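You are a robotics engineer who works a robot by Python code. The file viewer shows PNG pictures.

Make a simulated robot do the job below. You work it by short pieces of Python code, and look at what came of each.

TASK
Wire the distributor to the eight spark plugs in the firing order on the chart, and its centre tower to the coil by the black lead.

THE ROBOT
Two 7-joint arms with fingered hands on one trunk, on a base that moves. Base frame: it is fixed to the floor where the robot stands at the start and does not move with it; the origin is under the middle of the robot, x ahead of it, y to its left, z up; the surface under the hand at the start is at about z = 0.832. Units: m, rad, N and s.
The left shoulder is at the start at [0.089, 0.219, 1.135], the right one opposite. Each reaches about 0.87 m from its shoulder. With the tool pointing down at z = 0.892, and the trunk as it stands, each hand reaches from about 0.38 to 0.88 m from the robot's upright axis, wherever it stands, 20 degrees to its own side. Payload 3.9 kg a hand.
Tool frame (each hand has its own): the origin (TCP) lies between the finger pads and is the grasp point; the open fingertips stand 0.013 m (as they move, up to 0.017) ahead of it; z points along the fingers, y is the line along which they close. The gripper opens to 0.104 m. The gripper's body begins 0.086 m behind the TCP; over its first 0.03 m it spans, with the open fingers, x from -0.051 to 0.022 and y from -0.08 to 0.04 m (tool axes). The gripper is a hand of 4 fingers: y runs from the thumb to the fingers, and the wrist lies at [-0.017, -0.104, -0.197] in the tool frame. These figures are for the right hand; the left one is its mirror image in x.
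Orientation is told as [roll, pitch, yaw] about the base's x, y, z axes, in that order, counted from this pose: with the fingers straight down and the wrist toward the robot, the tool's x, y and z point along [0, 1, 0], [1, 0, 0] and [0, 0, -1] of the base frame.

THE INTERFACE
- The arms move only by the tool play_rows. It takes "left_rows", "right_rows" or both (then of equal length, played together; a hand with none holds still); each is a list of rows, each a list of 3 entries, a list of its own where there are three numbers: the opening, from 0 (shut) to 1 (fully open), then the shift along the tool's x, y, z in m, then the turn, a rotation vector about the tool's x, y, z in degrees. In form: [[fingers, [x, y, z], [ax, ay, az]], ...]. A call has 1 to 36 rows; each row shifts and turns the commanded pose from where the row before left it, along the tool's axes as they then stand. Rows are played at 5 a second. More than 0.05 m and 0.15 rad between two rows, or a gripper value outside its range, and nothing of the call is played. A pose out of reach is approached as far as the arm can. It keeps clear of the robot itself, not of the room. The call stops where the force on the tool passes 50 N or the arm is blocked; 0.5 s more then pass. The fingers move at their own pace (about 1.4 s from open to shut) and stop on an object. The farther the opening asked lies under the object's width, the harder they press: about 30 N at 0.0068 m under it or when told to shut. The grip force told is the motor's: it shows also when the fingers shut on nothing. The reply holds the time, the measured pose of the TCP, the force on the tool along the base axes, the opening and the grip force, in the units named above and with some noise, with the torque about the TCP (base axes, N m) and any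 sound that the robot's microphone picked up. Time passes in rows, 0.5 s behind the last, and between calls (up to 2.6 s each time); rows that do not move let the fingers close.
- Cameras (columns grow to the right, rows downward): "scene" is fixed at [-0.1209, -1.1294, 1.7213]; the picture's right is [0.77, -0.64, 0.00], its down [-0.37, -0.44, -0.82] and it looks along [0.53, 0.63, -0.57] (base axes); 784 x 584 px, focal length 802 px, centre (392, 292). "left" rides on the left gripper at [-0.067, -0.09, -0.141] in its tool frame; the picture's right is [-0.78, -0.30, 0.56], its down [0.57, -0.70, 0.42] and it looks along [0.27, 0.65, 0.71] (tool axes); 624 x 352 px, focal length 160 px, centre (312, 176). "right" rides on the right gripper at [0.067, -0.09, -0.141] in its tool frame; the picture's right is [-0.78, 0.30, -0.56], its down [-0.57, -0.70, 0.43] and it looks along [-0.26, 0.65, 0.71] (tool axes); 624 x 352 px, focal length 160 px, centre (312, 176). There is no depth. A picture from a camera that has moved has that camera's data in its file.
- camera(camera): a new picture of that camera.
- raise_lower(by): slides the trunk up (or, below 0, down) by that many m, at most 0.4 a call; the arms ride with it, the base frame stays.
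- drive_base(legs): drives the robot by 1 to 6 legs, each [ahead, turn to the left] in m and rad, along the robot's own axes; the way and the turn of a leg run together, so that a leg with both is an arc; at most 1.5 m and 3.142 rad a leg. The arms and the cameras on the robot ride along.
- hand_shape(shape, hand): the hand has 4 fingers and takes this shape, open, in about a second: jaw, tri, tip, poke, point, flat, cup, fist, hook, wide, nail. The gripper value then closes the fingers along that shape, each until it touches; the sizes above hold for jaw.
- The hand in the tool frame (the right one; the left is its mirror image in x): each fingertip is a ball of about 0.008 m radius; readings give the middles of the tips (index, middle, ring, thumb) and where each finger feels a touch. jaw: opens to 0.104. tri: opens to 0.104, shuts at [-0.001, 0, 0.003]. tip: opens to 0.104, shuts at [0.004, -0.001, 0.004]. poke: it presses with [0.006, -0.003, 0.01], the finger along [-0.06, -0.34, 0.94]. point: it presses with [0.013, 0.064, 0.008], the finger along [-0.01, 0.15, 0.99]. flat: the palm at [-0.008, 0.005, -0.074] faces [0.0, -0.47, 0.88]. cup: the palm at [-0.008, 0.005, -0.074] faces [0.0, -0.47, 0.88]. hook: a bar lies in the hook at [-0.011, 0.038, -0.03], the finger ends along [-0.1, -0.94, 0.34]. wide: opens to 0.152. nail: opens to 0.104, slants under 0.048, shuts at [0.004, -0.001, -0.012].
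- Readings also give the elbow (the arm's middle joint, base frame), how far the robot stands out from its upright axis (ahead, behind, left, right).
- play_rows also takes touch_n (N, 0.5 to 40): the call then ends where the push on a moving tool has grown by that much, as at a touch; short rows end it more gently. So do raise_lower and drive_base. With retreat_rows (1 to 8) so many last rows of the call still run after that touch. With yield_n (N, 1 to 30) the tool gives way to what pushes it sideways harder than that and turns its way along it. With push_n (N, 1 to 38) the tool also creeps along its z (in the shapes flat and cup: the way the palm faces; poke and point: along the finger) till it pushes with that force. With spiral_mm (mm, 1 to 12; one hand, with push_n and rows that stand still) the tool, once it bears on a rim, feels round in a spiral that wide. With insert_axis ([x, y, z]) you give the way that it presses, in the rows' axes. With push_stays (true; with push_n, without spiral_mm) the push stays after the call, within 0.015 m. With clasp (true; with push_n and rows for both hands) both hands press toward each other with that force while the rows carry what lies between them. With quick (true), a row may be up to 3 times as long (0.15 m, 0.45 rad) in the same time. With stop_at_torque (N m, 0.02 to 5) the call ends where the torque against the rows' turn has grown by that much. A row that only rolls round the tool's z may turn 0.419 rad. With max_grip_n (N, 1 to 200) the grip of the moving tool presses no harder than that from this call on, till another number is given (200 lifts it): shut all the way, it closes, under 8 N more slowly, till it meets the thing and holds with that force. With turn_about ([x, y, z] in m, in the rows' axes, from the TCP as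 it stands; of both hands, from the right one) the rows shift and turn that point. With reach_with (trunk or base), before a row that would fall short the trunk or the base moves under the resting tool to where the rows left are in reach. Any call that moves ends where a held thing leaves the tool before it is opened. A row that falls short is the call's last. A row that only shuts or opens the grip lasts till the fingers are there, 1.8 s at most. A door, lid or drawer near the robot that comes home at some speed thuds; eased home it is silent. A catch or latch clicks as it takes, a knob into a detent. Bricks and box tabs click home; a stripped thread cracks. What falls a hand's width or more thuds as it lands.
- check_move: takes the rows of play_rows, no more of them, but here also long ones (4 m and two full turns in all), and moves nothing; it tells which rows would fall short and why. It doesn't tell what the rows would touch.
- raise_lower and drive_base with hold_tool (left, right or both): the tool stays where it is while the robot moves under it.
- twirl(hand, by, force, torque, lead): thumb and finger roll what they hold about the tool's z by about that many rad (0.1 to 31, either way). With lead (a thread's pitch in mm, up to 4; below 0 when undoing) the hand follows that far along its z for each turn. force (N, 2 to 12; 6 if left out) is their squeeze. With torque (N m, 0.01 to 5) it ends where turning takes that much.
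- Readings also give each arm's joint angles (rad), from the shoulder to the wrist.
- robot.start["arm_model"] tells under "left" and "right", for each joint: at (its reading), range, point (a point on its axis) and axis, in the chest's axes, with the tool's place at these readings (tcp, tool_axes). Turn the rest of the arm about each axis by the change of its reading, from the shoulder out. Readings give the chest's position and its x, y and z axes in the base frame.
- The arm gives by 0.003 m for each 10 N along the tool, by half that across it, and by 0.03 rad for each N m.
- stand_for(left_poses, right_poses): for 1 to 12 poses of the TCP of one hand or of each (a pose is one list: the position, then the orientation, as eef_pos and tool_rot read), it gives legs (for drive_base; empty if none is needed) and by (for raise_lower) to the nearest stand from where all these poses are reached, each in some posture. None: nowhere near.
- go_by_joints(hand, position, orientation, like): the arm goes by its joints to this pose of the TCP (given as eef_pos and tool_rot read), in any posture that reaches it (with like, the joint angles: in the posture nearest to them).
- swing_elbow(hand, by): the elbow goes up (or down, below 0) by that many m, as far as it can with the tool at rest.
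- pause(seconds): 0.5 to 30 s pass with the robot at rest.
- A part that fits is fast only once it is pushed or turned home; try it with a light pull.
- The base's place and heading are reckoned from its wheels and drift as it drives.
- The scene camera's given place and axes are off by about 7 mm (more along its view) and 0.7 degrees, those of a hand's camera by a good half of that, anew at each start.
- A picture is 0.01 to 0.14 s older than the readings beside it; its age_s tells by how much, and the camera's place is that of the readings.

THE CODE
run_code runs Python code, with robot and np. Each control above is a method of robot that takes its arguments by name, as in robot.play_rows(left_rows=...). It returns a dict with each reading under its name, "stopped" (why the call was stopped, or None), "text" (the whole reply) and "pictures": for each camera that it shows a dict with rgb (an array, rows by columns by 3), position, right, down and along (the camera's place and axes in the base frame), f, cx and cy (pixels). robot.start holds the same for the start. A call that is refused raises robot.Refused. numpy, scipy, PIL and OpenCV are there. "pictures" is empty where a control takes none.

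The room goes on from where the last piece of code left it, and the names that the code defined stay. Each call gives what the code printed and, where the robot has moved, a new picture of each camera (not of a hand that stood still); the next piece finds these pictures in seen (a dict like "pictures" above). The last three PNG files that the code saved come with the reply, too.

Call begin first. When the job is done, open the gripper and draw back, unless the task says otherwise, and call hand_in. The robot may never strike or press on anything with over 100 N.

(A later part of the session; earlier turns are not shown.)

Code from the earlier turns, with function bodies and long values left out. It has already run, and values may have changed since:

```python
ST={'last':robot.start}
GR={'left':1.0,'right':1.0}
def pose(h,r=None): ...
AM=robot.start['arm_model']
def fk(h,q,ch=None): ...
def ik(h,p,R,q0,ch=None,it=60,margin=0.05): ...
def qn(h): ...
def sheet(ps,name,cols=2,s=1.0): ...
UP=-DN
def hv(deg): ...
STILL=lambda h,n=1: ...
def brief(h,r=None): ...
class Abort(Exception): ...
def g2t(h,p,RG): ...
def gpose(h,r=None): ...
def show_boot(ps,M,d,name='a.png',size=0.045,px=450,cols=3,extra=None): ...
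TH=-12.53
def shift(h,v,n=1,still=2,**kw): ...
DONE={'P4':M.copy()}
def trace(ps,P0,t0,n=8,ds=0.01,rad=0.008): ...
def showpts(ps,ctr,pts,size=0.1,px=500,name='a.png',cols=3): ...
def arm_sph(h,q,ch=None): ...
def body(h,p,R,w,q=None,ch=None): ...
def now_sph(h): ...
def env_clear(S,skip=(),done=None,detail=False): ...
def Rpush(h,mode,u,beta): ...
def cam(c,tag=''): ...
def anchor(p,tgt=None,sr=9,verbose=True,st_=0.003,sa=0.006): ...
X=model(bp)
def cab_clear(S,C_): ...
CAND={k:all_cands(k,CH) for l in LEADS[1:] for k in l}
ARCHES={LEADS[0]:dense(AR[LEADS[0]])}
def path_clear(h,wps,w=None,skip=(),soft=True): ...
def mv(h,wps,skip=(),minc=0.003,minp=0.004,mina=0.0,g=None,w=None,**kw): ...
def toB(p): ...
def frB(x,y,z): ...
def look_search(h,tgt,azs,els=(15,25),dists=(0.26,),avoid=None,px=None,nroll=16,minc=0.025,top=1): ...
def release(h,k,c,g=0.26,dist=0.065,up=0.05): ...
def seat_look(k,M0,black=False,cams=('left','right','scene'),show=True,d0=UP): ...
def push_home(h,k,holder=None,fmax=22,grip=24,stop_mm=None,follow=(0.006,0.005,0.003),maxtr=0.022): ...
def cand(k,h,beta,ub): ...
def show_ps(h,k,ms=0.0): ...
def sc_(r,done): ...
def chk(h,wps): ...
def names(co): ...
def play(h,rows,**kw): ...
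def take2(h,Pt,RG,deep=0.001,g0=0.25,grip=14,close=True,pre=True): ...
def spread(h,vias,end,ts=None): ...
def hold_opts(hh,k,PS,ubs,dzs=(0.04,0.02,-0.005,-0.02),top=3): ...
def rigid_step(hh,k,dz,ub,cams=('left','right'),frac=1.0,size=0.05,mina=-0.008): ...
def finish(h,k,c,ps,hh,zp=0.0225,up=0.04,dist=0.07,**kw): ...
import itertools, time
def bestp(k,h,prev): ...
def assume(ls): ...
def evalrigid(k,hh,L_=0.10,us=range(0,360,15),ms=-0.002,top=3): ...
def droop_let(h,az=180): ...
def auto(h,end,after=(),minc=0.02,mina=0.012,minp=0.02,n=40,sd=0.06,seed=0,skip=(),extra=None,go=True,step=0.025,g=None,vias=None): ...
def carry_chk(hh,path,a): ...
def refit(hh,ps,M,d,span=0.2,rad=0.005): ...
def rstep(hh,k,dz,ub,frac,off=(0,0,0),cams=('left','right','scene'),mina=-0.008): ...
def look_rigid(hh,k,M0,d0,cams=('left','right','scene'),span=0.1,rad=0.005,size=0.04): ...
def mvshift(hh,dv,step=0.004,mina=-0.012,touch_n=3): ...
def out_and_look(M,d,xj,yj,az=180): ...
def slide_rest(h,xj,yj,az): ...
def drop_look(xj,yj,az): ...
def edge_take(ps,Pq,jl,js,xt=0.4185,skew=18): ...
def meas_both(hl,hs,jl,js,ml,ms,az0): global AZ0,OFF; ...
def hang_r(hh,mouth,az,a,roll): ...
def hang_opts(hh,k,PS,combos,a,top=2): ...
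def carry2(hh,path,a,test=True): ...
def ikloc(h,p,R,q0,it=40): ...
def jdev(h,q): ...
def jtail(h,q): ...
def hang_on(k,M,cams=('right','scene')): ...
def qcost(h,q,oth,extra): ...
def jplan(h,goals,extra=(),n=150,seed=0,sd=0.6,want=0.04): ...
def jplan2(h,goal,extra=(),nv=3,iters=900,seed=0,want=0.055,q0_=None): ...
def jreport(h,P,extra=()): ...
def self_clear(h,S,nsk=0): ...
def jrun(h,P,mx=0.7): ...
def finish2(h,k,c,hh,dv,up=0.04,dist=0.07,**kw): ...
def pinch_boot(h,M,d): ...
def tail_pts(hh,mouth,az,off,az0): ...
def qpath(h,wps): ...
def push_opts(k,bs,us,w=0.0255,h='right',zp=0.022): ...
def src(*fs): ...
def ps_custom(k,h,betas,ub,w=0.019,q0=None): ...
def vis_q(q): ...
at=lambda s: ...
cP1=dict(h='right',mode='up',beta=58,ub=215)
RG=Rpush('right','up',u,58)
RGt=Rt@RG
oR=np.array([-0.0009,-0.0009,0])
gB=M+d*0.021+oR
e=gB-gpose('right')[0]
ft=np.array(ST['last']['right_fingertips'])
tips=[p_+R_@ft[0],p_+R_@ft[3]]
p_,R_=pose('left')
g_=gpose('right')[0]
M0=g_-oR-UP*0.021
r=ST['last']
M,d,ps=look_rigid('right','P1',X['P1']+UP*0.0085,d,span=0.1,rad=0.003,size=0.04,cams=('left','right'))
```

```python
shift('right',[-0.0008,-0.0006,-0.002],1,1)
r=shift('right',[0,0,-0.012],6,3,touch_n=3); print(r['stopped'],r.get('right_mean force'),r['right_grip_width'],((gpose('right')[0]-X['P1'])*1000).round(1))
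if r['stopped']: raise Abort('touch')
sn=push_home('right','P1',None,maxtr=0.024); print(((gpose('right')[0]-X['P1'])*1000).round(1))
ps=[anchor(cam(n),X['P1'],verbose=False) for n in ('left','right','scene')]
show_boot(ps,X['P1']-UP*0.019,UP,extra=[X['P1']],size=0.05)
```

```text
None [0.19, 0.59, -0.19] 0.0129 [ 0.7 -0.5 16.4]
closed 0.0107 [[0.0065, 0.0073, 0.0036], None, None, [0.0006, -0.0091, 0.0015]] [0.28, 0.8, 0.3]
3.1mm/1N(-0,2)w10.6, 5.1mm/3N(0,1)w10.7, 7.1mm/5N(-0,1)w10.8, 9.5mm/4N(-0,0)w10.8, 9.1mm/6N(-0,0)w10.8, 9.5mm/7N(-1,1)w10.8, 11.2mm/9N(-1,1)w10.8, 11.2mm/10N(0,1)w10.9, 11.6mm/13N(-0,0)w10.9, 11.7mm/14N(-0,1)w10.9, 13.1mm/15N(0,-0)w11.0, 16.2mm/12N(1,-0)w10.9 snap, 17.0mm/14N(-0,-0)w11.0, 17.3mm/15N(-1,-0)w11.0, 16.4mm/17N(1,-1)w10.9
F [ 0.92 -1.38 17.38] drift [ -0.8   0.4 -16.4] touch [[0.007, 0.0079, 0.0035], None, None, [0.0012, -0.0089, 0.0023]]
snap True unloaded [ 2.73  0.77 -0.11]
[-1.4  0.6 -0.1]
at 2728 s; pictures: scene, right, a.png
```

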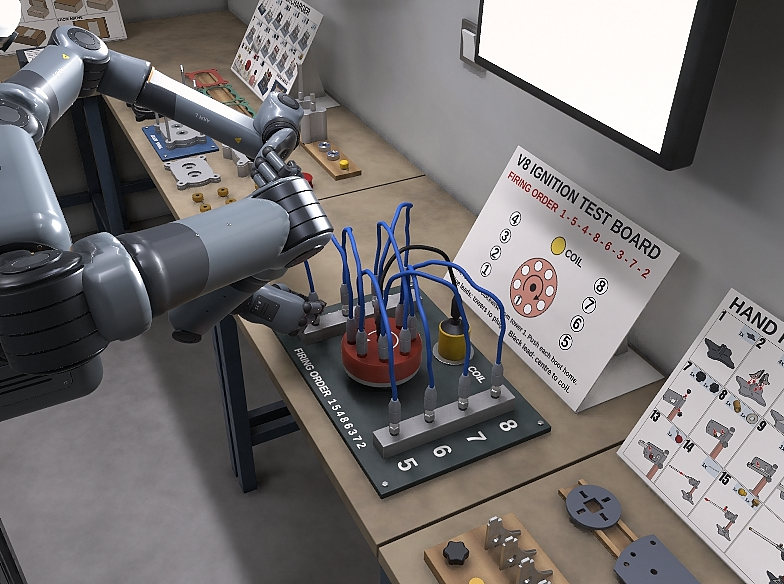

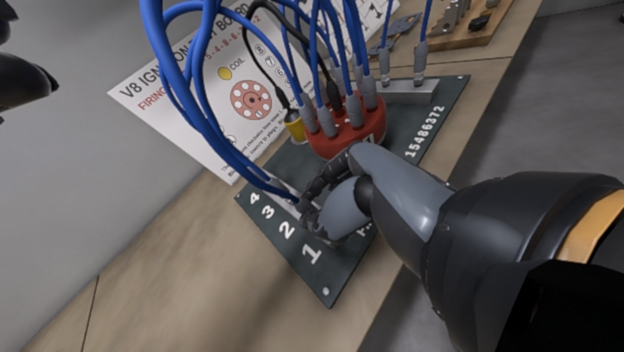

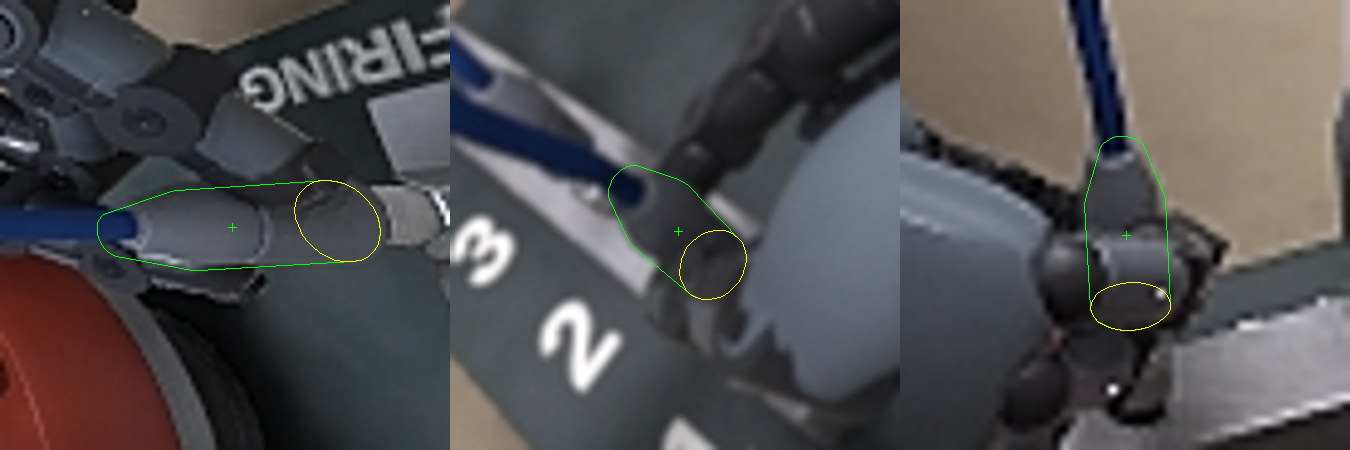

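```python
release('right','P1',cP1,dist=0.11,up=0.05); DONE['P1']=X['P1']-UP*0.019
M,d,ps=seat_look('P1',X['P1']-UP*0.018); print(qn('right').round(2),ST['last']['chest position'])
A,sa=trace(ps,X['P1']+UP*0.0235,UP,n=38,rad=0.005); print(toB(A[::2]).round(3).tolist()); print(sa)
showpts(ps,A.mean(0),list(A),0.15,name='b.png')
```

```text
mouth rel [ -0.2  -1.4 -18.8] top rel [-2.1  0.5 23.1] [0.98, 0.88, 0.91] ['left', 'right', 'scene']
[ 1.71  0.2  -2.06  2.21  0.68 -1.79 -2.14] [-0.0125, -0.2218, 1.2447]
[[0.538, -0.072, 0.93], [0.534, -0.071, 0.949], [0.533, -0.066, 0.969], [0.53, -0.062, 0.988], [0.528, -0.062, 1.008], [0.528, -0.065, 1.027], [0.529, -0.07, 1.047], [0.533, -0.079, 1.064], [0.54, -0.09, 1.079], [0.54, -0.107, 1.088], [0.536, -0.126, 1.092], [0.534, -0.146, 1.092], [0.535, -0.165, 1.088], [0.539, -0.184, 1.082], [0.542, -0.201, 1.073], [0.543, -0.214, 1.059], [0.536, -0.226, 1.044], [0.534, -0.234, 1.026], [0.532, -0.242, 1.008], [0.535, -0.244, 0.989]]
[0.8, 0.83, 0.84, 0.86, 0.82, 0.79, 0.75, 0.56, 0.56, 0.59, 0.6, 0.6, 0.6, 0.6, 0.6, 0.61, 0.55, 0.47, 0.5, 0.57, 0.62, 0.6, 0.6, 0.64, 0.92, 0.93, 0.95, 0.86, 0.62, 0.66, 0.66, 0.72, 0.65, 0.69, 0.63, 0.58, 0.45, 0.33]
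at 2736 s; pictures: scene, right, a.png, b.png
```

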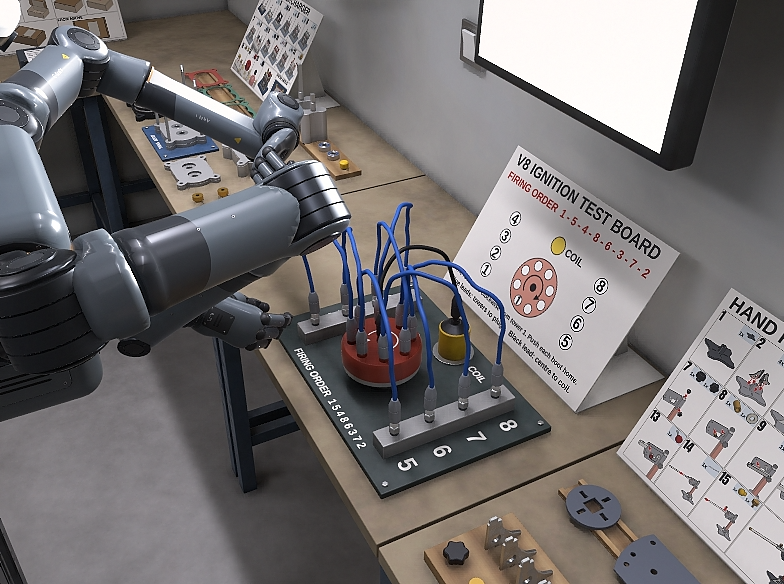

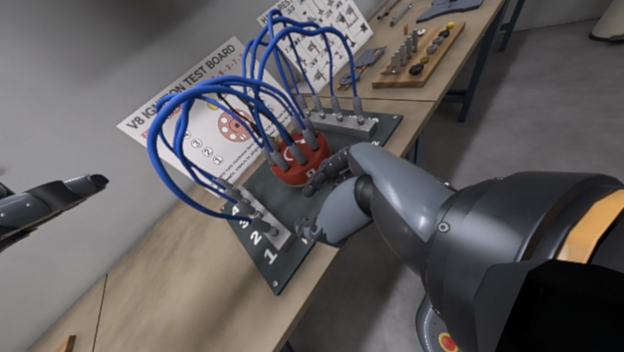

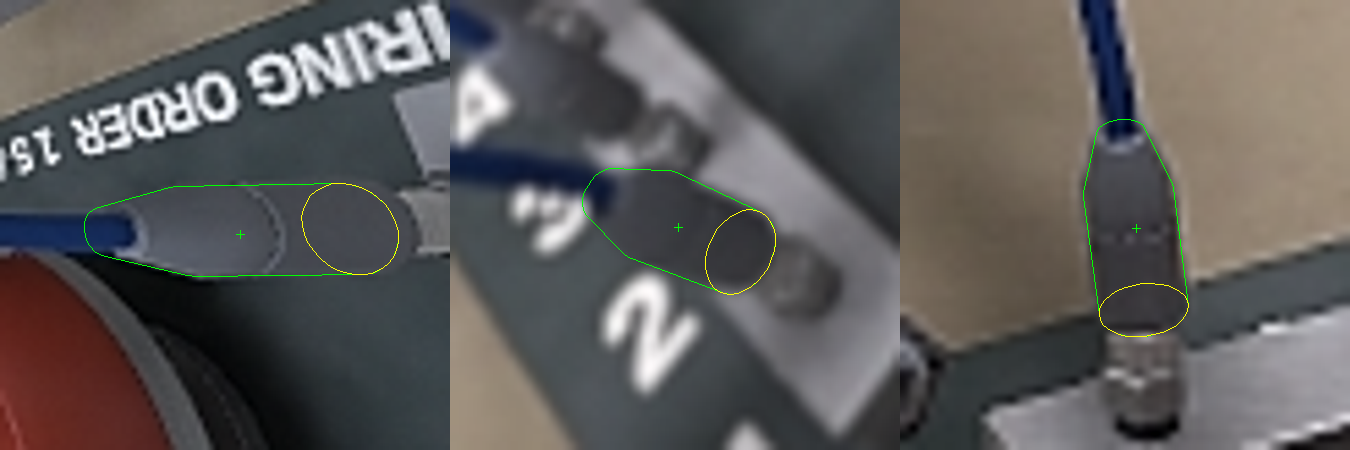

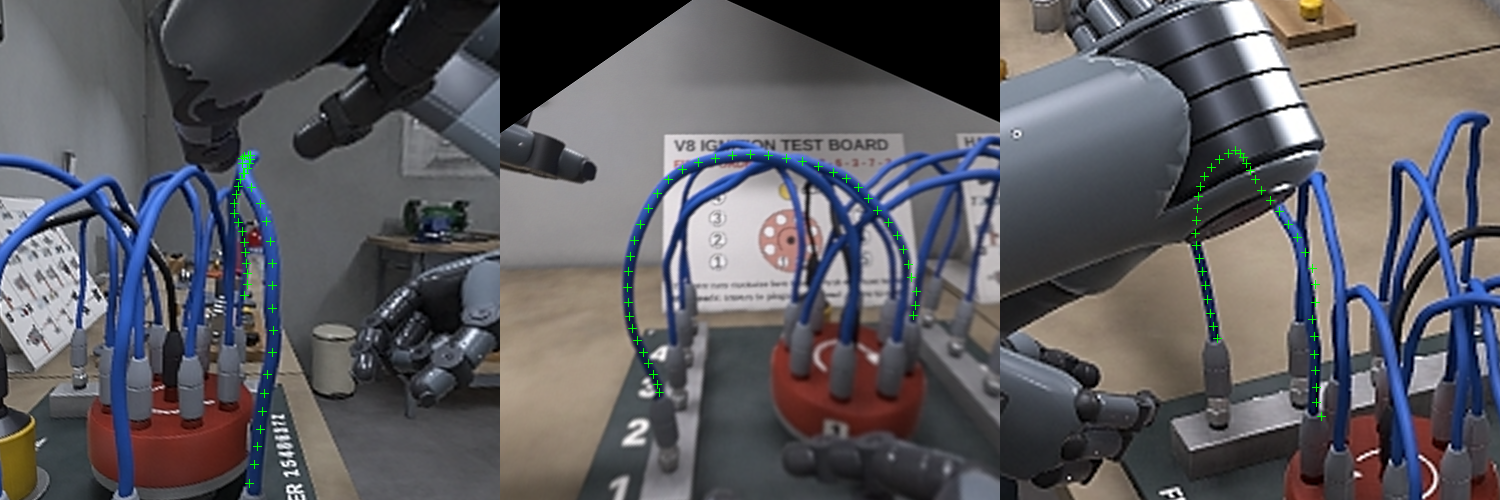

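```python
ARCHES[('T1','P1')]=np.vstack([A[:28],np.linspace(A[27],frB(0.547,-0.212,1.03),5)[1:],np.linspace(frB(0.547,-0.212,1.03),X['T1']+UP*0.0235,8)[1:]])[::-1]
PSl=show_ps('left','K',-0.01); PSr=show_ps('right','K',-0.01)
for kk in (('C','K'),('T3','P4'),('T4','P8'),('T6','P3'),('T5','P6')): print(kk,toB(ARCHES[kk][::4]).round(3).tolist())
print([(x[1]['beta'],x[1]['ub'],np.round(x[1]['q'],1).tolist()) for x in PSl[:5]]); print([(x[1]['beta'],x[1]['ub'],np.round(x[1]['q'],1).tolist()) for x in PSr[:5]])
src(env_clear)
```

```text
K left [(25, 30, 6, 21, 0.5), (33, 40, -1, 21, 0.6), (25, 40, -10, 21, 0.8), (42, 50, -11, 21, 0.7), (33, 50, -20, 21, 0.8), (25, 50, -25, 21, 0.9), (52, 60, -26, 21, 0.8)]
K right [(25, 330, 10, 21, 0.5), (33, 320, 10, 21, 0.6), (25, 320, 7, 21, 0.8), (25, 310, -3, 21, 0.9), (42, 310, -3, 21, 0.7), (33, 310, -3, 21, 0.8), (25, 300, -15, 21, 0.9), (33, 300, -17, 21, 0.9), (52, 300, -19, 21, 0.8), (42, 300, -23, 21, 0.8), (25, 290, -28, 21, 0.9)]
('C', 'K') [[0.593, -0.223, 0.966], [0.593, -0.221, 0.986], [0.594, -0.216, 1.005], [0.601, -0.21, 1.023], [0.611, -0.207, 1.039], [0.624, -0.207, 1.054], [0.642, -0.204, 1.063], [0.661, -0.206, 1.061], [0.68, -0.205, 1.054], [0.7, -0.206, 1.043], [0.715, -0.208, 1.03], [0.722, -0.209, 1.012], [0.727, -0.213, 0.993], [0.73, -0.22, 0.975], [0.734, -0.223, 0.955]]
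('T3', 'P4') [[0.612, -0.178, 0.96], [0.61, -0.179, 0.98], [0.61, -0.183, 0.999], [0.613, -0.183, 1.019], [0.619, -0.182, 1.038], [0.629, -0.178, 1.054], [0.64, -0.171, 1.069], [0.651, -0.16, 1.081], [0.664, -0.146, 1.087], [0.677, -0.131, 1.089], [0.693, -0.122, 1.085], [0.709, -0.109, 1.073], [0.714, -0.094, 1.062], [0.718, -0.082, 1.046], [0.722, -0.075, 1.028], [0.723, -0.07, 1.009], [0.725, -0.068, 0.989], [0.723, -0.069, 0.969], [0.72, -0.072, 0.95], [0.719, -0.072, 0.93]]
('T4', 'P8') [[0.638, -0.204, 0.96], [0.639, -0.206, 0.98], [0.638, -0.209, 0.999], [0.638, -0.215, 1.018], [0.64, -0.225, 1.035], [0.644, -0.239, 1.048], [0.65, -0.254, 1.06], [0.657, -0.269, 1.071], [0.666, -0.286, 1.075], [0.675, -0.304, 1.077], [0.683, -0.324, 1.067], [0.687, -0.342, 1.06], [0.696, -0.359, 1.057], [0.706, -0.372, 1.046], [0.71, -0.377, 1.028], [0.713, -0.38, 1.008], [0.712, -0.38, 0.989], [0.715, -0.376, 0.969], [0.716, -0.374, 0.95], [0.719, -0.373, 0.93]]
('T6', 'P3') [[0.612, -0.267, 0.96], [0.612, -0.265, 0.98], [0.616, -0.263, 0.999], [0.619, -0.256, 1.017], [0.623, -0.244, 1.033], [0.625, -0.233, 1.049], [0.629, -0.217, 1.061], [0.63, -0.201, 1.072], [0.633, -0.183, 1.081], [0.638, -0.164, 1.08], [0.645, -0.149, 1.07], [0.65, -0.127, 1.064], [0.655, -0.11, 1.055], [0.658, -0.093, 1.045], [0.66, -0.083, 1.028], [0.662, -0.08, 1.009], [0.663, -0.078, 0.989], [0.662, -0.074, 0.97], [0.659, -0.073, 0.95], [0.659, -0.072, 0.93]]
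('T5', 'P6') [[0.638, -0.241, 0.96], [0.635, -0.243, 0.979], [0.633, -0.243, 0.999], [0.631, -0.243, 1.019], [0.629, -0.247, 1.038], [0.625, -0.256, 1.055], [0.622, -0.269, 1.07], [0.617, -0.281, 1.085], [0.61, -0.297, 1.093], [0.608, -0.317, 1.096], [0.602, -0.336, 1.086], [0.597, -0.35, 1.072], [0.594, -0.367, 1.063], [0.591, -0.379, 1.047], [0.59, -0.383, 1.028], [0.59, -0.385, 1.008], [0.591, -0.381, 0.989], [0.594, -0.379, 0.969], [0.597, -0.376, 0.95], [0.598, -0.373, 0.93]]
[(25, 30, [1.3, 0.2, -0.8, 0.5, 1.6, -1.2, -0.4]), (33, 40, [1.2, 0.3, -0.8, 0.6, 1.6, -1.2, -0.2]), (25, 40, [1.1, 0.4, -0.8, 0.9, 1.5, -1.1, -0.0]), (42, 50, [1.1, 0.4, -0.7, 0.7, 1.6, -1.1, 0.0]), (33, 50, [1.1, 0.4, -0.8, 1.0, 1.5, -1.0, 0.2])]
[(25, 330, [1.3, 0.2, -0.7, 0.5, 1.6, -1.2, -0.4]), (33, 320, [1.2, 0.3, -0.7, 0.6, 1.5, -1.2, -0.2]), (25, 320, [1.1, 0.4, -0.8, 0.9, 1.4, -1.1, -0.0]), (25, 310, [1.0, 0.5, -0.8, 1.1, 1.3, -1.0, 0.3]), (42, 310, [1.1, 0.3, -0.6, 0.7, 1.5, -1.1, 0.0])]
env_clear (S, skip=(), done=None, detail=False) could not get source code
at 2736 s; pictures: none, as the robot has not moved
```

```python
def k_opts(h,betas,ubs,q0,w=0.022,zp=0.016):
    for b in betas:
        for ub in ubs:
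            u=ub+TH; RG=Rpush(h,'up',u,b); q,e,mg,_=ik(h,*g2t(h,X['K']+UP*0.008,RG),q0); q2,e2,mg2,_=ik(h,*g2t(h,X['K']+UP*0.04+hv(u)*0.03,RG),q)
            S=np.vstack([body(h,*g2t(h,X['K']+hv(u)*r_+UP*z_,RG),w) for r_,z_ in ((0.03,0.04),(0.015,0.025),(0,zp),(0,0.006))]); Sa=np.vstack([arm_sph(h,q),arm_sph(h,q2)])
            ac=min((round(cab_clear(np.vstack([S,Sa]),C_)*1e3),l[0]) for l,C_ in ARCHES.items()); ec=env_clear(np.vstack([S,Sa]),('K',))
            print(h,b,ub,'mg',round(mg if e<0.002 else -e,2),round(mg2 if e2<0.002 else -e2,2),'arch',ac,'env',round(ec[0]*1e3),ec[1],q.round(1))
k_opts('left',(22,27,32,38),(25,30,35),cand('K','left',25,30)['q'])
k_opts('right',(22,27,32,38),(315,325),cand('K','right',25,320)['q'])
pS=anchor(cam('scene'),X['K'],verbose=True); pl=anchor(cam('left'),X['K'],verbose=True)
sheet(show_boot([pS,pl],X['K']-UP*0.012,UP,None,extra=[X['K']],size=0.05)+showpts([pS,pl],X['K']+UP*0.06,list(ARCHES[('C','K')]),0.13,450,None),'a.png',4)
```

```text
left 22 25 mg -0.01 -0.03 arch (8, 'T3') env 23 coil [ 1.3  0.2 -0.8  0.5  1.6 -1.2 -0.5]
left 22 30 mg 0.55 -0.02 arch (3, 'T3') env 23 coil [ 1.2  0.2 -0.8  0.6  1.5 -1.1 -0.4]
left 22 35 mg 0.72 0.33 arch (-5, 'T3') env 23 coil [ 1.2  0.3 -0.8  0.8  1.5 -1.1 -0.2]
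left 27 25 mg -0.03 -0.04 arch (7, 'T3') env 23 coil [ 1.3  0.2 -0.8  0.5  1.6 -1.2 -0.4]
left 27 30 mg -0.01 -0.03 arch (8, 'T3') env 23 coil [ 1.2  0.3 -0.8  0.6  1.6 -1.2 -0.3]
left 27 35 mg 0.47 -0.02 arch (1, 'T3') env 23 coil [ 1.3  0.2 -0.7  0.5  1.5 -1.2 -0.3]
left 32 25 mg -0.04 -0.06 arch (4, 'T3') env 23 coil [ 1.2  0.2 -0.7  0.5  1.6 -1.3 -0.4]
left 32 30 mg -0.03 -0.04 arch (4, 'T3') env 23 coil [ 1.2  0.2 -0.7  0.5  1.6 -1.3 -0.4]
left 32 35 mg -0.01 -0.03 arch (5, 'T3') env 23 coil [ 1.2  0.2 -0.7  0.5  1.6 -1.2 -0.3]
left 38 25 mg -0.06 -0.07 arch (1, 'T3') env 23 coil [ 1.2  0.2 -0.7  0.5  1.6 -1.4 -0.4]
left 38 30 mg -0.04 -0.06 arch (1, 'T3') env 23 coil [ 1.2  0.2 -0.7  0.5  1.6 -1.3 -0.3]
left 38 35 mg -0.03 -0.05 arch (1, 'T3') env 23 coil [ 1.2  0.2 -0.7  0.5  1.6 -1.3 -0.3]
right 22 315 mg 0.85 0.85 arch (-2, 'T7') env 23 coil [ 1.1  0.4 -0.9  1.1  1.3 -1.   0.2]
right 22 325 mg 0.76 0.52 arch (7, 'T7') env 23 coil [ 1.1  0.4 -0.8  0.8  1.4 -1.1 -0.1]
right 27 315 mg 0.81 0.78 arch (0, 'T7') env 23 coil [ 1.1  0.4 -0.8  1.   1.4 -1.   0.1]
right 27 325 mg 0.58 -0.01 arch (9, 'C') env 23 coil [ 1.2  0.3 -0.7  0.6  1.5 -1.2 -0.3]
right 32 315 mg 0.76 0.59 arch (2, 'T7') env 23 coil [ 1.1  0.4 -0.7  0.8  1.5 -1.1  0. ]
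right 32 325 mg -0.01 -0.03 arch (9, 'C') env 23 coil [ 1.3  0.2 -0.7  0.3  1.6 -1.2 -0.4]
right 38 315 mg 0.54 -0.01 arch (7, 'T4') env 23 coil [ 1.2  0.3 -0.6  0.6  1.5 -1.2 -0.1]
right 38 325 mg -0.03 -0.04 arch (9, 'C') env 23 coil [ 1.3  0.2 -0.6  0.2  1.6 -1.3 -0.4]
at 2736 s; pictures: a.png
```

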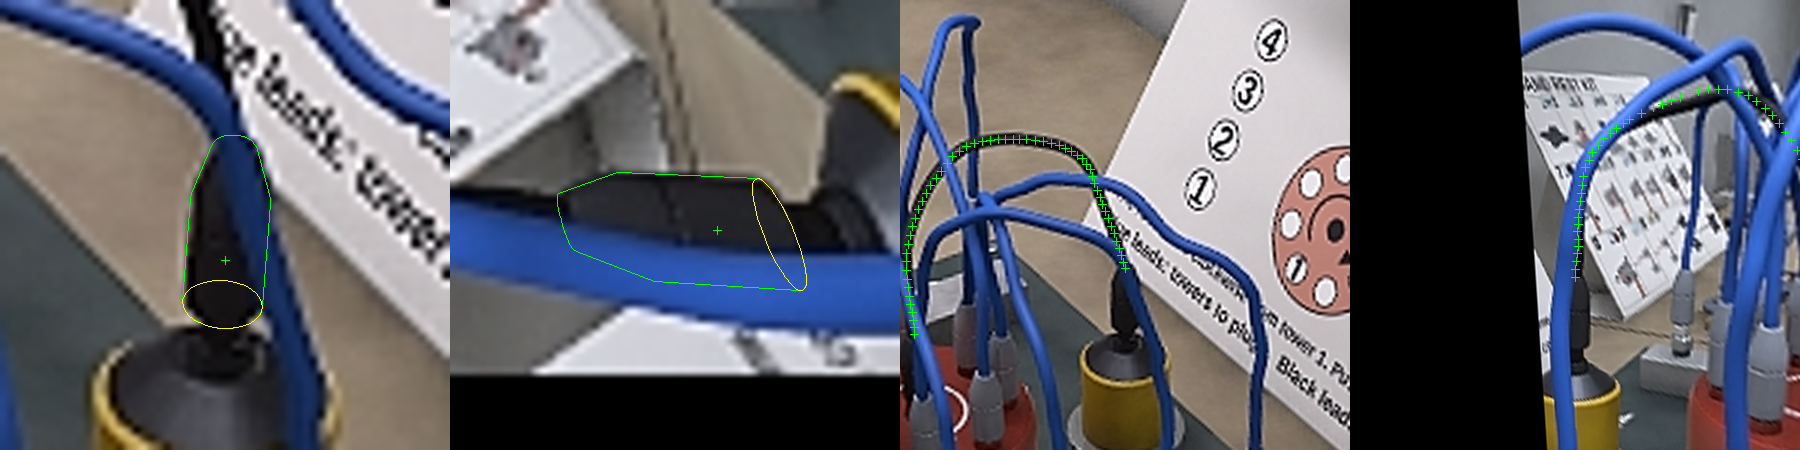

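```python
out=[]
for c in CAND['K']:
    h=c['h']; u=c['ub']+TH; RG=Rpush(h,c['mode'],u,c['beta'])
    S=np.vstack([body(h,*g2t(h,X['K']+hv(u)*r_+UP*z_,RG),0.022) for r_,z_ in ((0.012,0.05),(0.006,0.03),(0,0.016),(0,0.006))]+[arm_sph(h,c['q'])])
    ac=min((round(cab_clear(S,C_)*1e3),l[0]) for l,C_ in ARCHES.items()); ec=env_clear(S,('K',))
    out.append((min(ac[0],ec[0]*1e3),h,c['mode'],c['beta'],c['ub'],ac,round(ec[0]*1e3),ec[1],round(float(c['mg']),2),np.round(c['q'],1).tolist()))
out.sort(key=lambda o:-o[0]); print(len(out),set(o[2] for o in out))
for o in out[:14]: print(o[1:])
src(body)
```

```text
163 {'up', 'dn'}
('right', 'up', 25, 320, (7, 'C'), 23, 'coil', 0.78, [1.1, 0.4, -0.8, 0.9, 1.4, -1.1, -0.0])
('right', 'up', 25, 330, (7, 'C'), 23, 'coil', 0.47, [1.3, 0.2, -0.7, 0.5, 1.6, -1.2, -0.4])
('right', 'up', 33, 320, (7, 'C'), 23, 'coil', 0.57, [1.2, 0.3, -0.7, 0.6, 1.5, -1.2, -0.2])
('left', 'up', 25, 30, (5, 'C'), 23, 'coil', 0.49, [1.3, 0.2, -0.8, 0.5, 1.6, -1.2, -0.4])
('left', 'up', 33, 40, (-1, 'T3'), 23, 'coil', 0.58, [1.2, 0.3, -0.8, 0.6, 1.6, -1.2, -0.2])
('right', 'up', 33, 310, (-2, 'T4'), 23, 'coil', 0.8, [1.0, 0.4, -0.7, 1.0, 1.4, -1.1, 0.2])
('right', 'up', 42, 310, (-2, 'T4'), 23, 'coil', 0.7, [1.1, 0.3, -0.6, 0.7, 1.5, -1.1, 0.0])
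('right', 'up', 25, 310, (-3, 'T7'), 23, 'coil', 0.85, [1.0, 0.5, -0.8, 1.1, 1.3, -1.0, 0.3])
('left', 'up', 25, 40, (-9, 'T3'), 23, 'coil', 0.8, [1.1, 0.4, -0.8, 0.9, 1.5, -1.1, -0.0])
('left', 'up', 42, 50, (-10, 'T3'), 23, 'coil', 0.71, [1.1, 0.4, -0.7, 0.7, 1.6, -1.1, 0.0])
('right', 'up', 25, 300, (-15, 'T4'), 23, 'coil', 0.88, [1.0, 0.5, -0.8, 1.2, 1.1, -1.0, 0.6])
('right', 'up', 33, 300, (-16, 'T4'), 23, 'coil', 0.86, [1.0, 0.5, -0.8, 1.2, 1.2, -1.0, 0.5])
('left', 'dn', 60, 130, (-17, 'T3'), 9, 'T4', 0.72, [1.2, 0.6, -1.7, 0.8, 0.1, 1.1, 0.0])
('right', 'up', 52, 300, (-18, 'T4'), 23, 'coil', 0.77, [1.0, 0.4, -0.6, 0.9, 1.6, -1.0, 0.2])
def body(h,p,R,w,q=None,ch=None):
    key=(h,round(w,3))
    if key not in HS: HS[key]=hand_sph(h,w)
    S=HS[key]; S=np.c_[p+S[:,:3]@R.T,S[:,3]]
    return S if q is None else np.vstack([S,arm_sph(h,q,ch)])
at 2736 s; pictures: none, as the robot has not moved
```

```python
try:
    LK=look_search('left',X['K']+UP*0.01,[70,76,82,104],els=(5,12,20),dists=(0.30,0.34,0.38)); print(toB(LK[0]))
except Abort as e: print(e)
u=322+TH; RG=Rpush('right','up',u,27); q=cand('K','right',25,320)['q']; QK=[]
for r_,z_ in ((0,0.006),(0,0.016),(0.008,0.035),(0.012,0.06),(0.012,0.10),(0.005,0.15),(-0.005,0.2),(-0.02,0.23)):
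    p_,R_=g2t('right',X['K']+hv(u)*r_+UP*z_,RG); q,e,mg,_=ik('right',p_,R_,q); S=body('right',p_,R_,0.024,q); QK.append(q)
    print(r_,z_,round(e,4),round(mg,2),q.round(2),sorted((round(cab_clear(S,C_)*1e3),l[0]) for l,C_ in ARCHES.items())[:3],env_clear(S,('K',)))
```

```text
[(104, 5, np.float64(0.0), 0.45), (104, 12, np.float64(0.0), 0.6), (104, 12, np.float64(0.0), 0.53), (104, 5, np.float64(0.0), 0.46), (104, 5, np.float64(0.0), 0.38)]
[ 0.6934 -0.0324  1.0636]
0 0.006 0.0 0.71 [ 1.15  0.32 -0.75  0.74  1.48 -1.12 -0.14] [(6, 'T7'), (13, 'C'), (14, 'T4')] (np.float64(0.02283959035688405), 'coil')
0 0.016 0.0 0.74 [ 1.15  0.34 -0.74  0.78  1.47 -1.14 -0.12] [(10, 'C'), (13, 'T7'), (23, 'T4')] (np.float64(0.03283959035688406), 'coil')
0.008 0.035 0.0 0.72 [ 1.18  0.34 -0.73  0.75  1.48 -1.17 -0.12] [(9, 'C'), (30, 'T7'), (41, 'T4')] (np.float64(0.051839590356884076), 'coil')
0.012 0.06 0.0 0.74 [ 1.21  0.36 -0.72  0.78  1.49 -1.2  -0.1 ] [(15, 'C'), (50, 'T4'), (50, 'T7')] (np.float64(0.07683959035688409), 'coil')
0.012 0.1 0.0 0.77 [ 1.25  0.41 -0.73  0.84  1.51 -1.24 -0.03] [(25, 'C'), (48, 'T4'), (82, 'T7')] (np.float64(0.05930291005362616), 'light')
0.005 0.15 0.0 0.72 [ 1.3   0.47 -0.75  0.93  1.56 -1.28  0.06] [(41, 'C'), (54, 'T4'), (86, 'T6')] (np.float64(0.04100729230368054), 'light')
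-0.005 0.2 0.0 0.69 [ 1.37  0.53 -0.78  0.99  1.61 -1.32  0.13] [(73, 'T4'), (74, 'C'), (92, 'T3')] (np.float64(0.030994786509794432), 'light')
-0.02 0.23 0.0 0.68 [ 1.41  0.57 -0.8   1.07  1.65 -1.33  0.21] [(93, 'T4'), (94, 'C'), (94, 'T3')] (np.float64(0.03793667310884226), 'light')
at 2736 s; pictures: none, as the robot has not moved
```

```python
LK=look_search('left',X['K']+UP*0.01,[104],els=(5,12),dists=(0.38,0.42),minc=0.045); print(toB(LK[0]))
wp=auto('left',LK,vias=[frB(0.56,0.03,1.09)],sd=0.03,g=0.26); brief('left')
pl=cam('left'); pS=cam('scene')
sheet(show_boot([pS,pl],X['K']-UP*0.012,UP,None,extra=[X['K']],size=0.05)+showpts([pS,pl],X['K']+UP*0.04,[X['K']],0.13,450,None),'a.png',4)
```

```text
[(104, 12, np.float64(0.0), 0.53), (104, 12, np.float64(0.0), 0.45), (104, 5, np.float64(0.0), 0.38), (104, 12, np.float64(0.0), 0.56), (104, 12, np.float64(0.0), 0.48)]
[ 0.6816 -0.0125  1.0949]
auto 0 (0.1492, 'P1', 0.1552, 0.37, 0.0406, 'T1')
left p=[0.6615, -0.1576, 1.0948] rpy=[  86.6  -18.7 -154. ] F=[0.03, -0.08, -0.02] w=0.0277 gf=0.1 q=[1.06, 1.11, -1.55, 1.08, 0.39, 1.49, -0.26] {'stops so far': 1}
at 2745 s; pictures: scene, left, a.png
```

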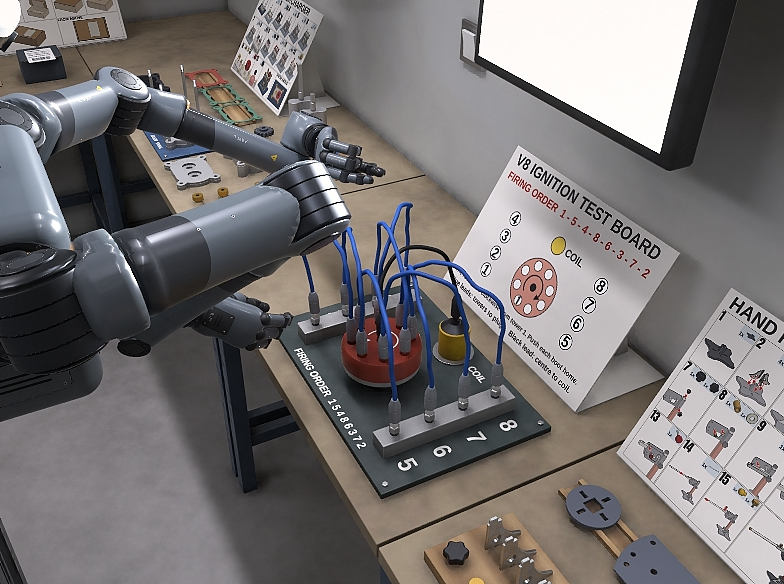

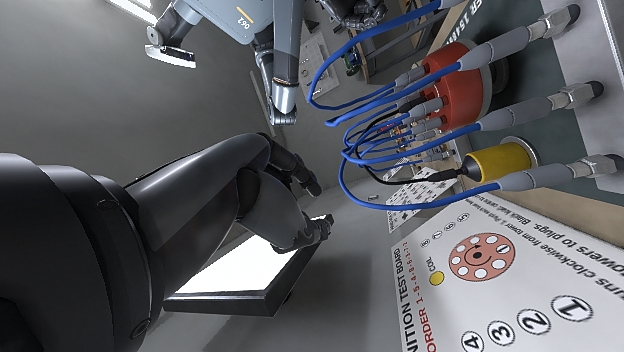

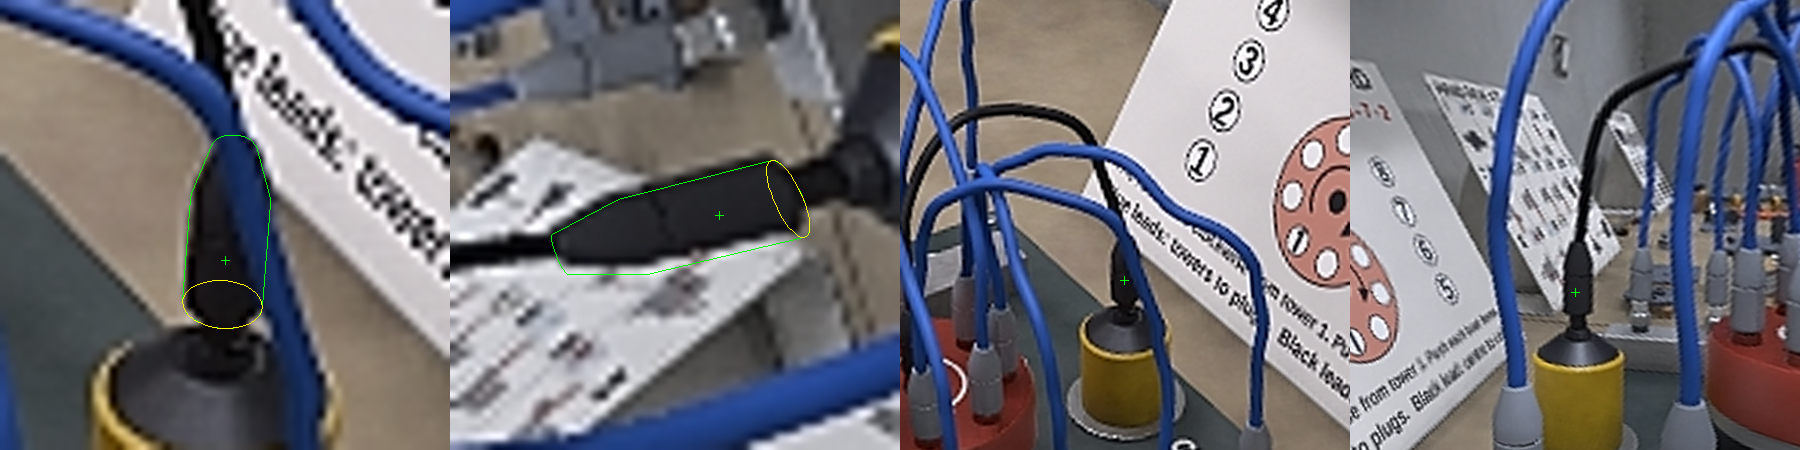

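```python
endK=g2t('right',X['K']+hv(u)*(-0.02)+UP*0.215,RG)
qg=ik('right',*endK,QK[6])[0]; print(qg.round(2))
sh,Pj=jplan2('right',qg,want=0.05); jreport('right',Pj)
print([round(float(np.minimum(q-AM['right']['lo'],AM['right']['hi']-q).min()),2) for q in Pj])
```

```text
[ 1.38  0.56 -0.8   1.08  1.64 -1.31  0.2 ]
start/goal 0.046 0.04 short 0.001 153 [[1.82, 0.17, -2.05, 2.23, 1.33, -1.46, -1.43], [1.79, 0.25, -1.43, 1.76, 1.81, -1.43, -1.07], [2.63, -0.13, -0.08, 1.18, 0.44, -1.23, -0.13], [1.38, 0.56, -0.8, 1.08, 1.64, -1.31, 0.2]]
[[0.43, -0.17, 0.93], [0.41, -0.2, 0.91], [0.39, -0.24, 0.89]]
[[0.41, -0.18, 0.92], [0.42, -0.12, 0.97], [0.42, -0.07, 1.03]]
[[0.42, 0.1, 1.33], [0.29, 0.14, 1.61], [0.15, 0.08, 1.79]]
[[0.44, 0.05, 1.68], [0.66, -0.05, 1.45], [0.72, -0.21, 1.14]]
env 0.069 table pair 0.155 arch 0.086 self 0.066
env 0.073 table pair 0.088 arch 0.069 self 0.082
env 0.133 P1 pair 0.043 arch 0.069 self 0.075
env 0.025 light pair 0.164 arch 0.078 self 0.125
[0.22, 0.28, 0.57, 0.27, 0.69]
at 2745 s; pictures: none, as the robot has not moved
```

```python
def wpz(x,y,z,ub,b): return g2t('right',frB(x,y,z),Rpush('right','up',ub+TH,b))
opts=[[wpz(0.45,-0.17,1.05,220,48),wpz(0.48,-0.20,1.15,240,40),wpz(0.56,-0.22,1.17,275,33),wpz(0.65,-0.22,1.16,305,28),endK],
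      [wpz(0.46,-0.16,1.04,215,45),wpz(0.50,-0.17,1.14,225,38),wpz(0.58,-0.20,1.17,260,32),wpz(0.66,-0.215,1.16,300,28),endK]]
for wp in opts:
    print(path_clear('right',wp),chk('right',wp).split('\n')[0][:200]); print(qpath('right',wp))
```

```text
(0.0405, 'light', 0.1311, -0.13, 0.05, 'T1') right hand would fall short: row 5, 6, 7, 8, 9, 10, 11, 12, 13, 14, 15, 16, 17, 18, 19, 20, 21, 22, 23, 24 (row 5: joint 4, 6, 7 at its end (1 is at the shoulder); short by 0.005 m and 0.017 rad; anot
([(2.27, 0.23), (2.38, 0.14), (2.47, 0.04), (2.47, -0.04), (2.47, -0.08), (2.47, -0.13), (2.47, -0.13), (2.47, -0.1), (2.36, -0.18), (2.08, -0.13), (1.82, 0.04), (1.57, -0.01), (1.32, -0.02), (1.09, -0.04), (0.8, -0.09)], array([ 1.46,  0.54, -1.02,  0.62, -1.21,  1.28, -2.96]))
(0.0405, 'light', 0.1213, -0.13, 0.0304, 'T1') right hand would fall short: row 11, 12, 13, 14, 15, 16, 17, 18, 19, 20, 21, 22, 23, 24, 25, 26 (row 11: joint 1, 3, 7 at its end (1 is at the shoulder); short by 0.008 m and 0.052 rad; another postur
([(2.25, 0.23), (2.33, 0.19), (2.38, 0.13), (2.42, 0.1), (2.44, 0.08), (2.43, 0.08), (2.43, -0.05), (2.4, -0.09), (2.31, -0.12), (2.17, -0.17), (1.89, -0.1), (1.61, -0.0), (1.34, -0.02), (1.1, -0.04), (0.81, -0.09)], array([ 1.47,  0.55, -1.08,  0.62, -1.16,  1.26, -2.96]))
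at 2745 s; pictures: scene
```

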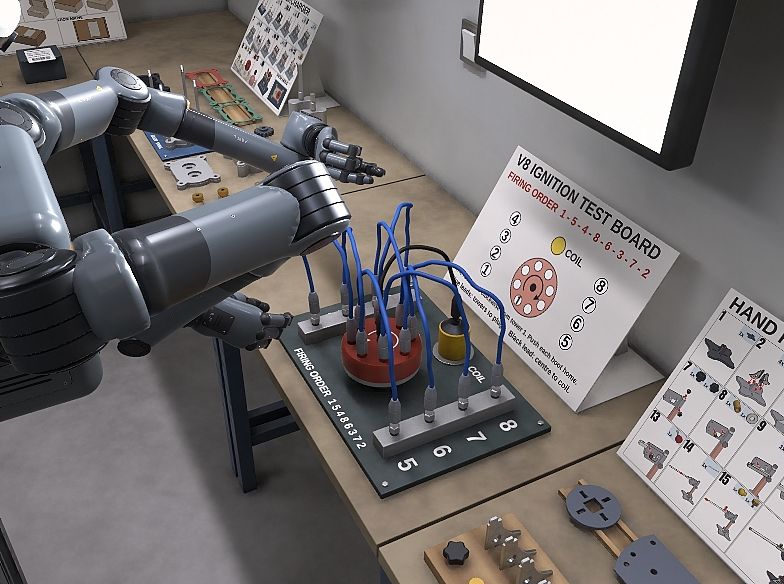

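```python
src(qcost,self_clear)
def jplan3(h,goal,nv=3,want=0.05,seed=0,T=25,init=None,box=((0.3,0.8),(-0.5,0.0),(0.9,1.33))):
    rg_=np.random.default_rng(seed); oth=now_sph('left' if h=='right' else 'right'); q0_=qn(h); m=AM[h]; lo=np.array([b[0] for b in box]); hi=np.array([b[1] for b in box])
    c0=qcost(h,q0_,oth,[]); c1=qcost(h,goal,oth,[])
    def seg(a,b):
        nst=int(max(3,np.abs(b-a).max()/0.15)); cs_=[]; pp=[]
        for t in np.arange(0,nst+1)/nst:
            q=a+(b-a)*t; lim=min(want,c0+0.04*np.abs(q-q0_).max(),c1+0.04*np.abs(q-goal).max()); cs_.append(max(0,lim-qcost(h,q,oth,[]))); pp.append(toB(fk(h,q)[0]))
        cs_=np.array(cs_); pp=np.array(pp); ob=np.maximum(0,np.maximum(lo-pp,pp-hi))
        return (cs_**2).sum()*1e3+0.02*np.linalg.norm(b-a)+0.1*np.linalg.norm(np.diff(pp,axis=0),axis=1).sum()+(ob**2).sum()*30,cs_.max()
    P=init or [q0_+(goal-q0_)*t for t in np.linspace(0,1,nv+2)]; Cs=[seg(a,b) for a,b in zip(P,P[1:])]; t0=time.time(); it=0
    while time.time()-t0<T:
        it+=1; i=rg_.integers(1,len(P)-1); v=np.clip(P[i]+rg_.normal(0,rg_.choice([0.04,0.1,0.25]),7)*(rg_.random(7)<0.6),m['lo']+0.2,m['hi']-0.2)
        a=seg(P[i-1],v)
        if a[0]>Cs[i-1][0]+Cs[i][0]: continue
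        b=seg(v,P[i+1])
        if a[0]+b[0]<Cs[i-1][0]+Cs[i][0]: P[i]=v; Cs[i-1]=a; Cs[i]=b
    print('cost',round(sum(c[0] for c in Cs),3),'short',round(max(c[1] for c in Cs),3),it,[x.round(2).tolist() for x in P[1:]])
    for a,b in zip(P,P[1:]): print([toB(fk(h,a+(b-a)*t)[0]).round(2).tolist() for t in (0.33,0.66,1)])
    return P
Pj=jplan3('right',qg); jreport('right',Pj)
```

```text
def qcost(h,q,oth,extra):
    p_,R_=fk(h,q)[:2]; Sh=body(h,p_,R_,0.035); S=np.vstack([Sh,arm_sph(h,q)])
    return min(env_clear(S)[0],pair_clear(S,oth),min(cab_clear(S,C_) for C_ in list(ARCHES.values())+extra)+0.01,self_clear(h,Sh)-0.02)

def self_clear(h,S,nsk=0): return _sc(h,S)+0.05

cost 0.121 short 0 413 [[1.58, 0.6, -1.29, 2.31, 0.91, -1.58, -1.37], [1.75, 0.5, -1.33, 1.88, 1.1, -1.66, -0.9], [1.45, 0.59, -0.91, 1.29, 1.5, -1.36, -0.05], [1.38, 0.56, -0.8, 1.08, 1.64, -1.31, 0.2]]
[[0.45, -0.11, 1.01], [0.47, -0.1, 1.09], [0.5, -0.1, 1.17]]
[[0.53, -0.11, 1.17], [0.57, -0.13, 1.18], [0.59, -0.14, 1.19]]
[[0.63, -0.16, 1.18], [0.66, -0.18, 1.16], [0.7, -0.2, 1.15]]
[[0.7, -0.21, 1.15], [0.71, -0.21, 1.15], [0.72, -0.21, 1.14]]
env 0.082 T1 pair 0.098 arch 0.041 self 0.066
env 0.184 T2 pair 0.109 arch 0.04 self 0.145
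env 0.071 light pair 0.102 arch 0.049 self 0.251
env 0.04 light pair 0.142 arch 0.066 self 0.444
at 2745 s; pictures: none, as the robot has not moved
```

```python
jrun('right',Pj,mx=0.28); brief('right'); print(ST['last']['chest position'])
```

```text
at [ 1.35  0.55 -0.76  1.09  1.59 -1.33  0.2 ] [ 0.7169 -0.2135  1.146 ]
right p=[0.6564, -0.3649, 1.1473] rpy=[26.4  6.1 27.3] F=[0.7, 0.6, 0.5] w=0.0272 gf=0.1 q=[1.35, 0.55, -0.76, 1.09, 1.59, -1.33, 0.2] {'stops so far': 1}
[-0.0136, -0.2238, 1.2544]
at 2755 s; pictures: scene, right
```

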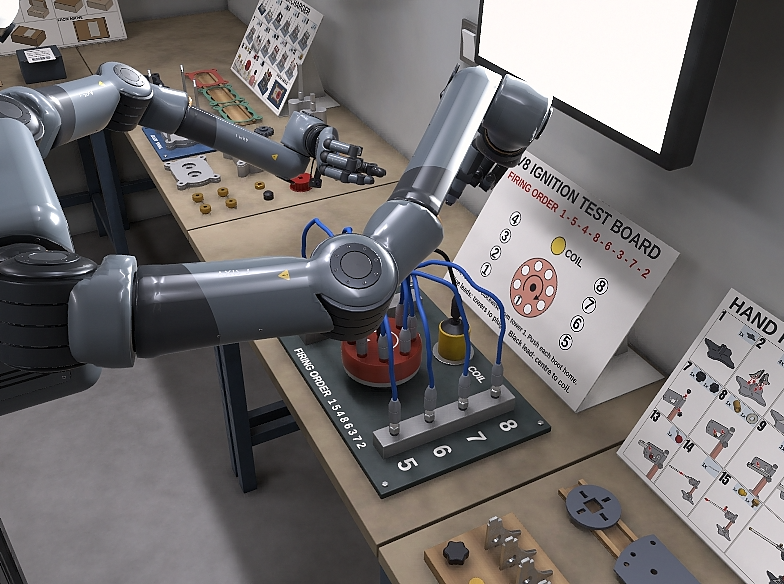

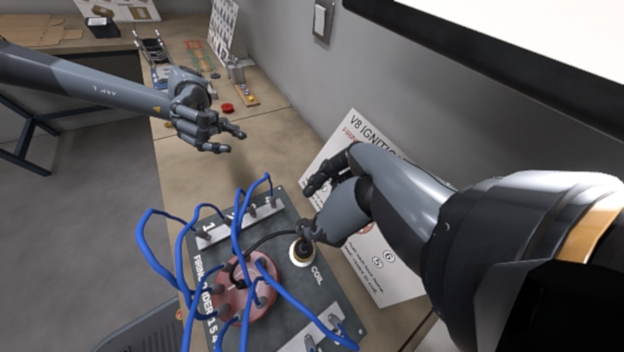

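```python
kp=lambda r_,z_,o=0: g2t('right',X['K']+o+hv(u)*r_+UP*z_,RG)
wp=[kp(0.005,0.15),kp(0.012,0.10),kp(0.012,0.06)]
print(path_clear('right',wp,skip=('K',),w=0.025)); print(path_clear('right',wp+[kp(0.008,0.035),kp(0,0.016),kp(0,0.006)],skip=('K',),w=0.025), chk('right',wp+[kp(0.008,0.035),kp(0,0.016),kp(0,0.003)]).split('\n')[0][:150])
mv('right',wp,g=0.25,skip=('K',),step=0.01,exact=True,touch_n=4); brief('right'); print(ST['last']['chest position'],toB(np.array(ST['last']['right_elbow'])))
S=body('right',*pose('right'),0.025,qn('right')); print(sorted((round(cab_clear(S,C_)*1e3),l[0]) for l,C_ in ARCHES.items())[:4])
ps=[cam(n) for n in ('left','right','scene')]
p_,R_=pose('right'); ft=np.array(ST['last']['right_fingertips']); tips=[p_+R_@ft[0],p_+R_@ft[3]]
sheet(show_boot(ps,X['K']-UP*0.012,UP,None,extra=[X['K']],size=0.05)+showpts(ps,X['K']+UP*0.04,tips,0.06,450,None),'a.png',3)
```

```text
(0.0379, 'light', 0.1692, 0.7, 0.0158, 'C')
(0.0228, 'coil', 0.1692, 0.65, 0.0079, 'C') every row is in reach
right p=[0.6777, -0.3871, 0.987] rpy=[26.4  6.1 27.4] F=[0.38, -0.42, -0.29] w=0.0263 gf=0.0 q=[1.22, 0.37, -0.77, 0.76, 1.54, -1.17, -0.11] {'stops so far': 1}
[-0.0132, -0.2238, 1.2543] [ 0.4066 -0.4623  1.189 ]
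[(16, 'C'), (49, 'T4'), (55, 'T7'), (67, 'T5')]
at 2764 s; pictures: scene, right, a.png
```

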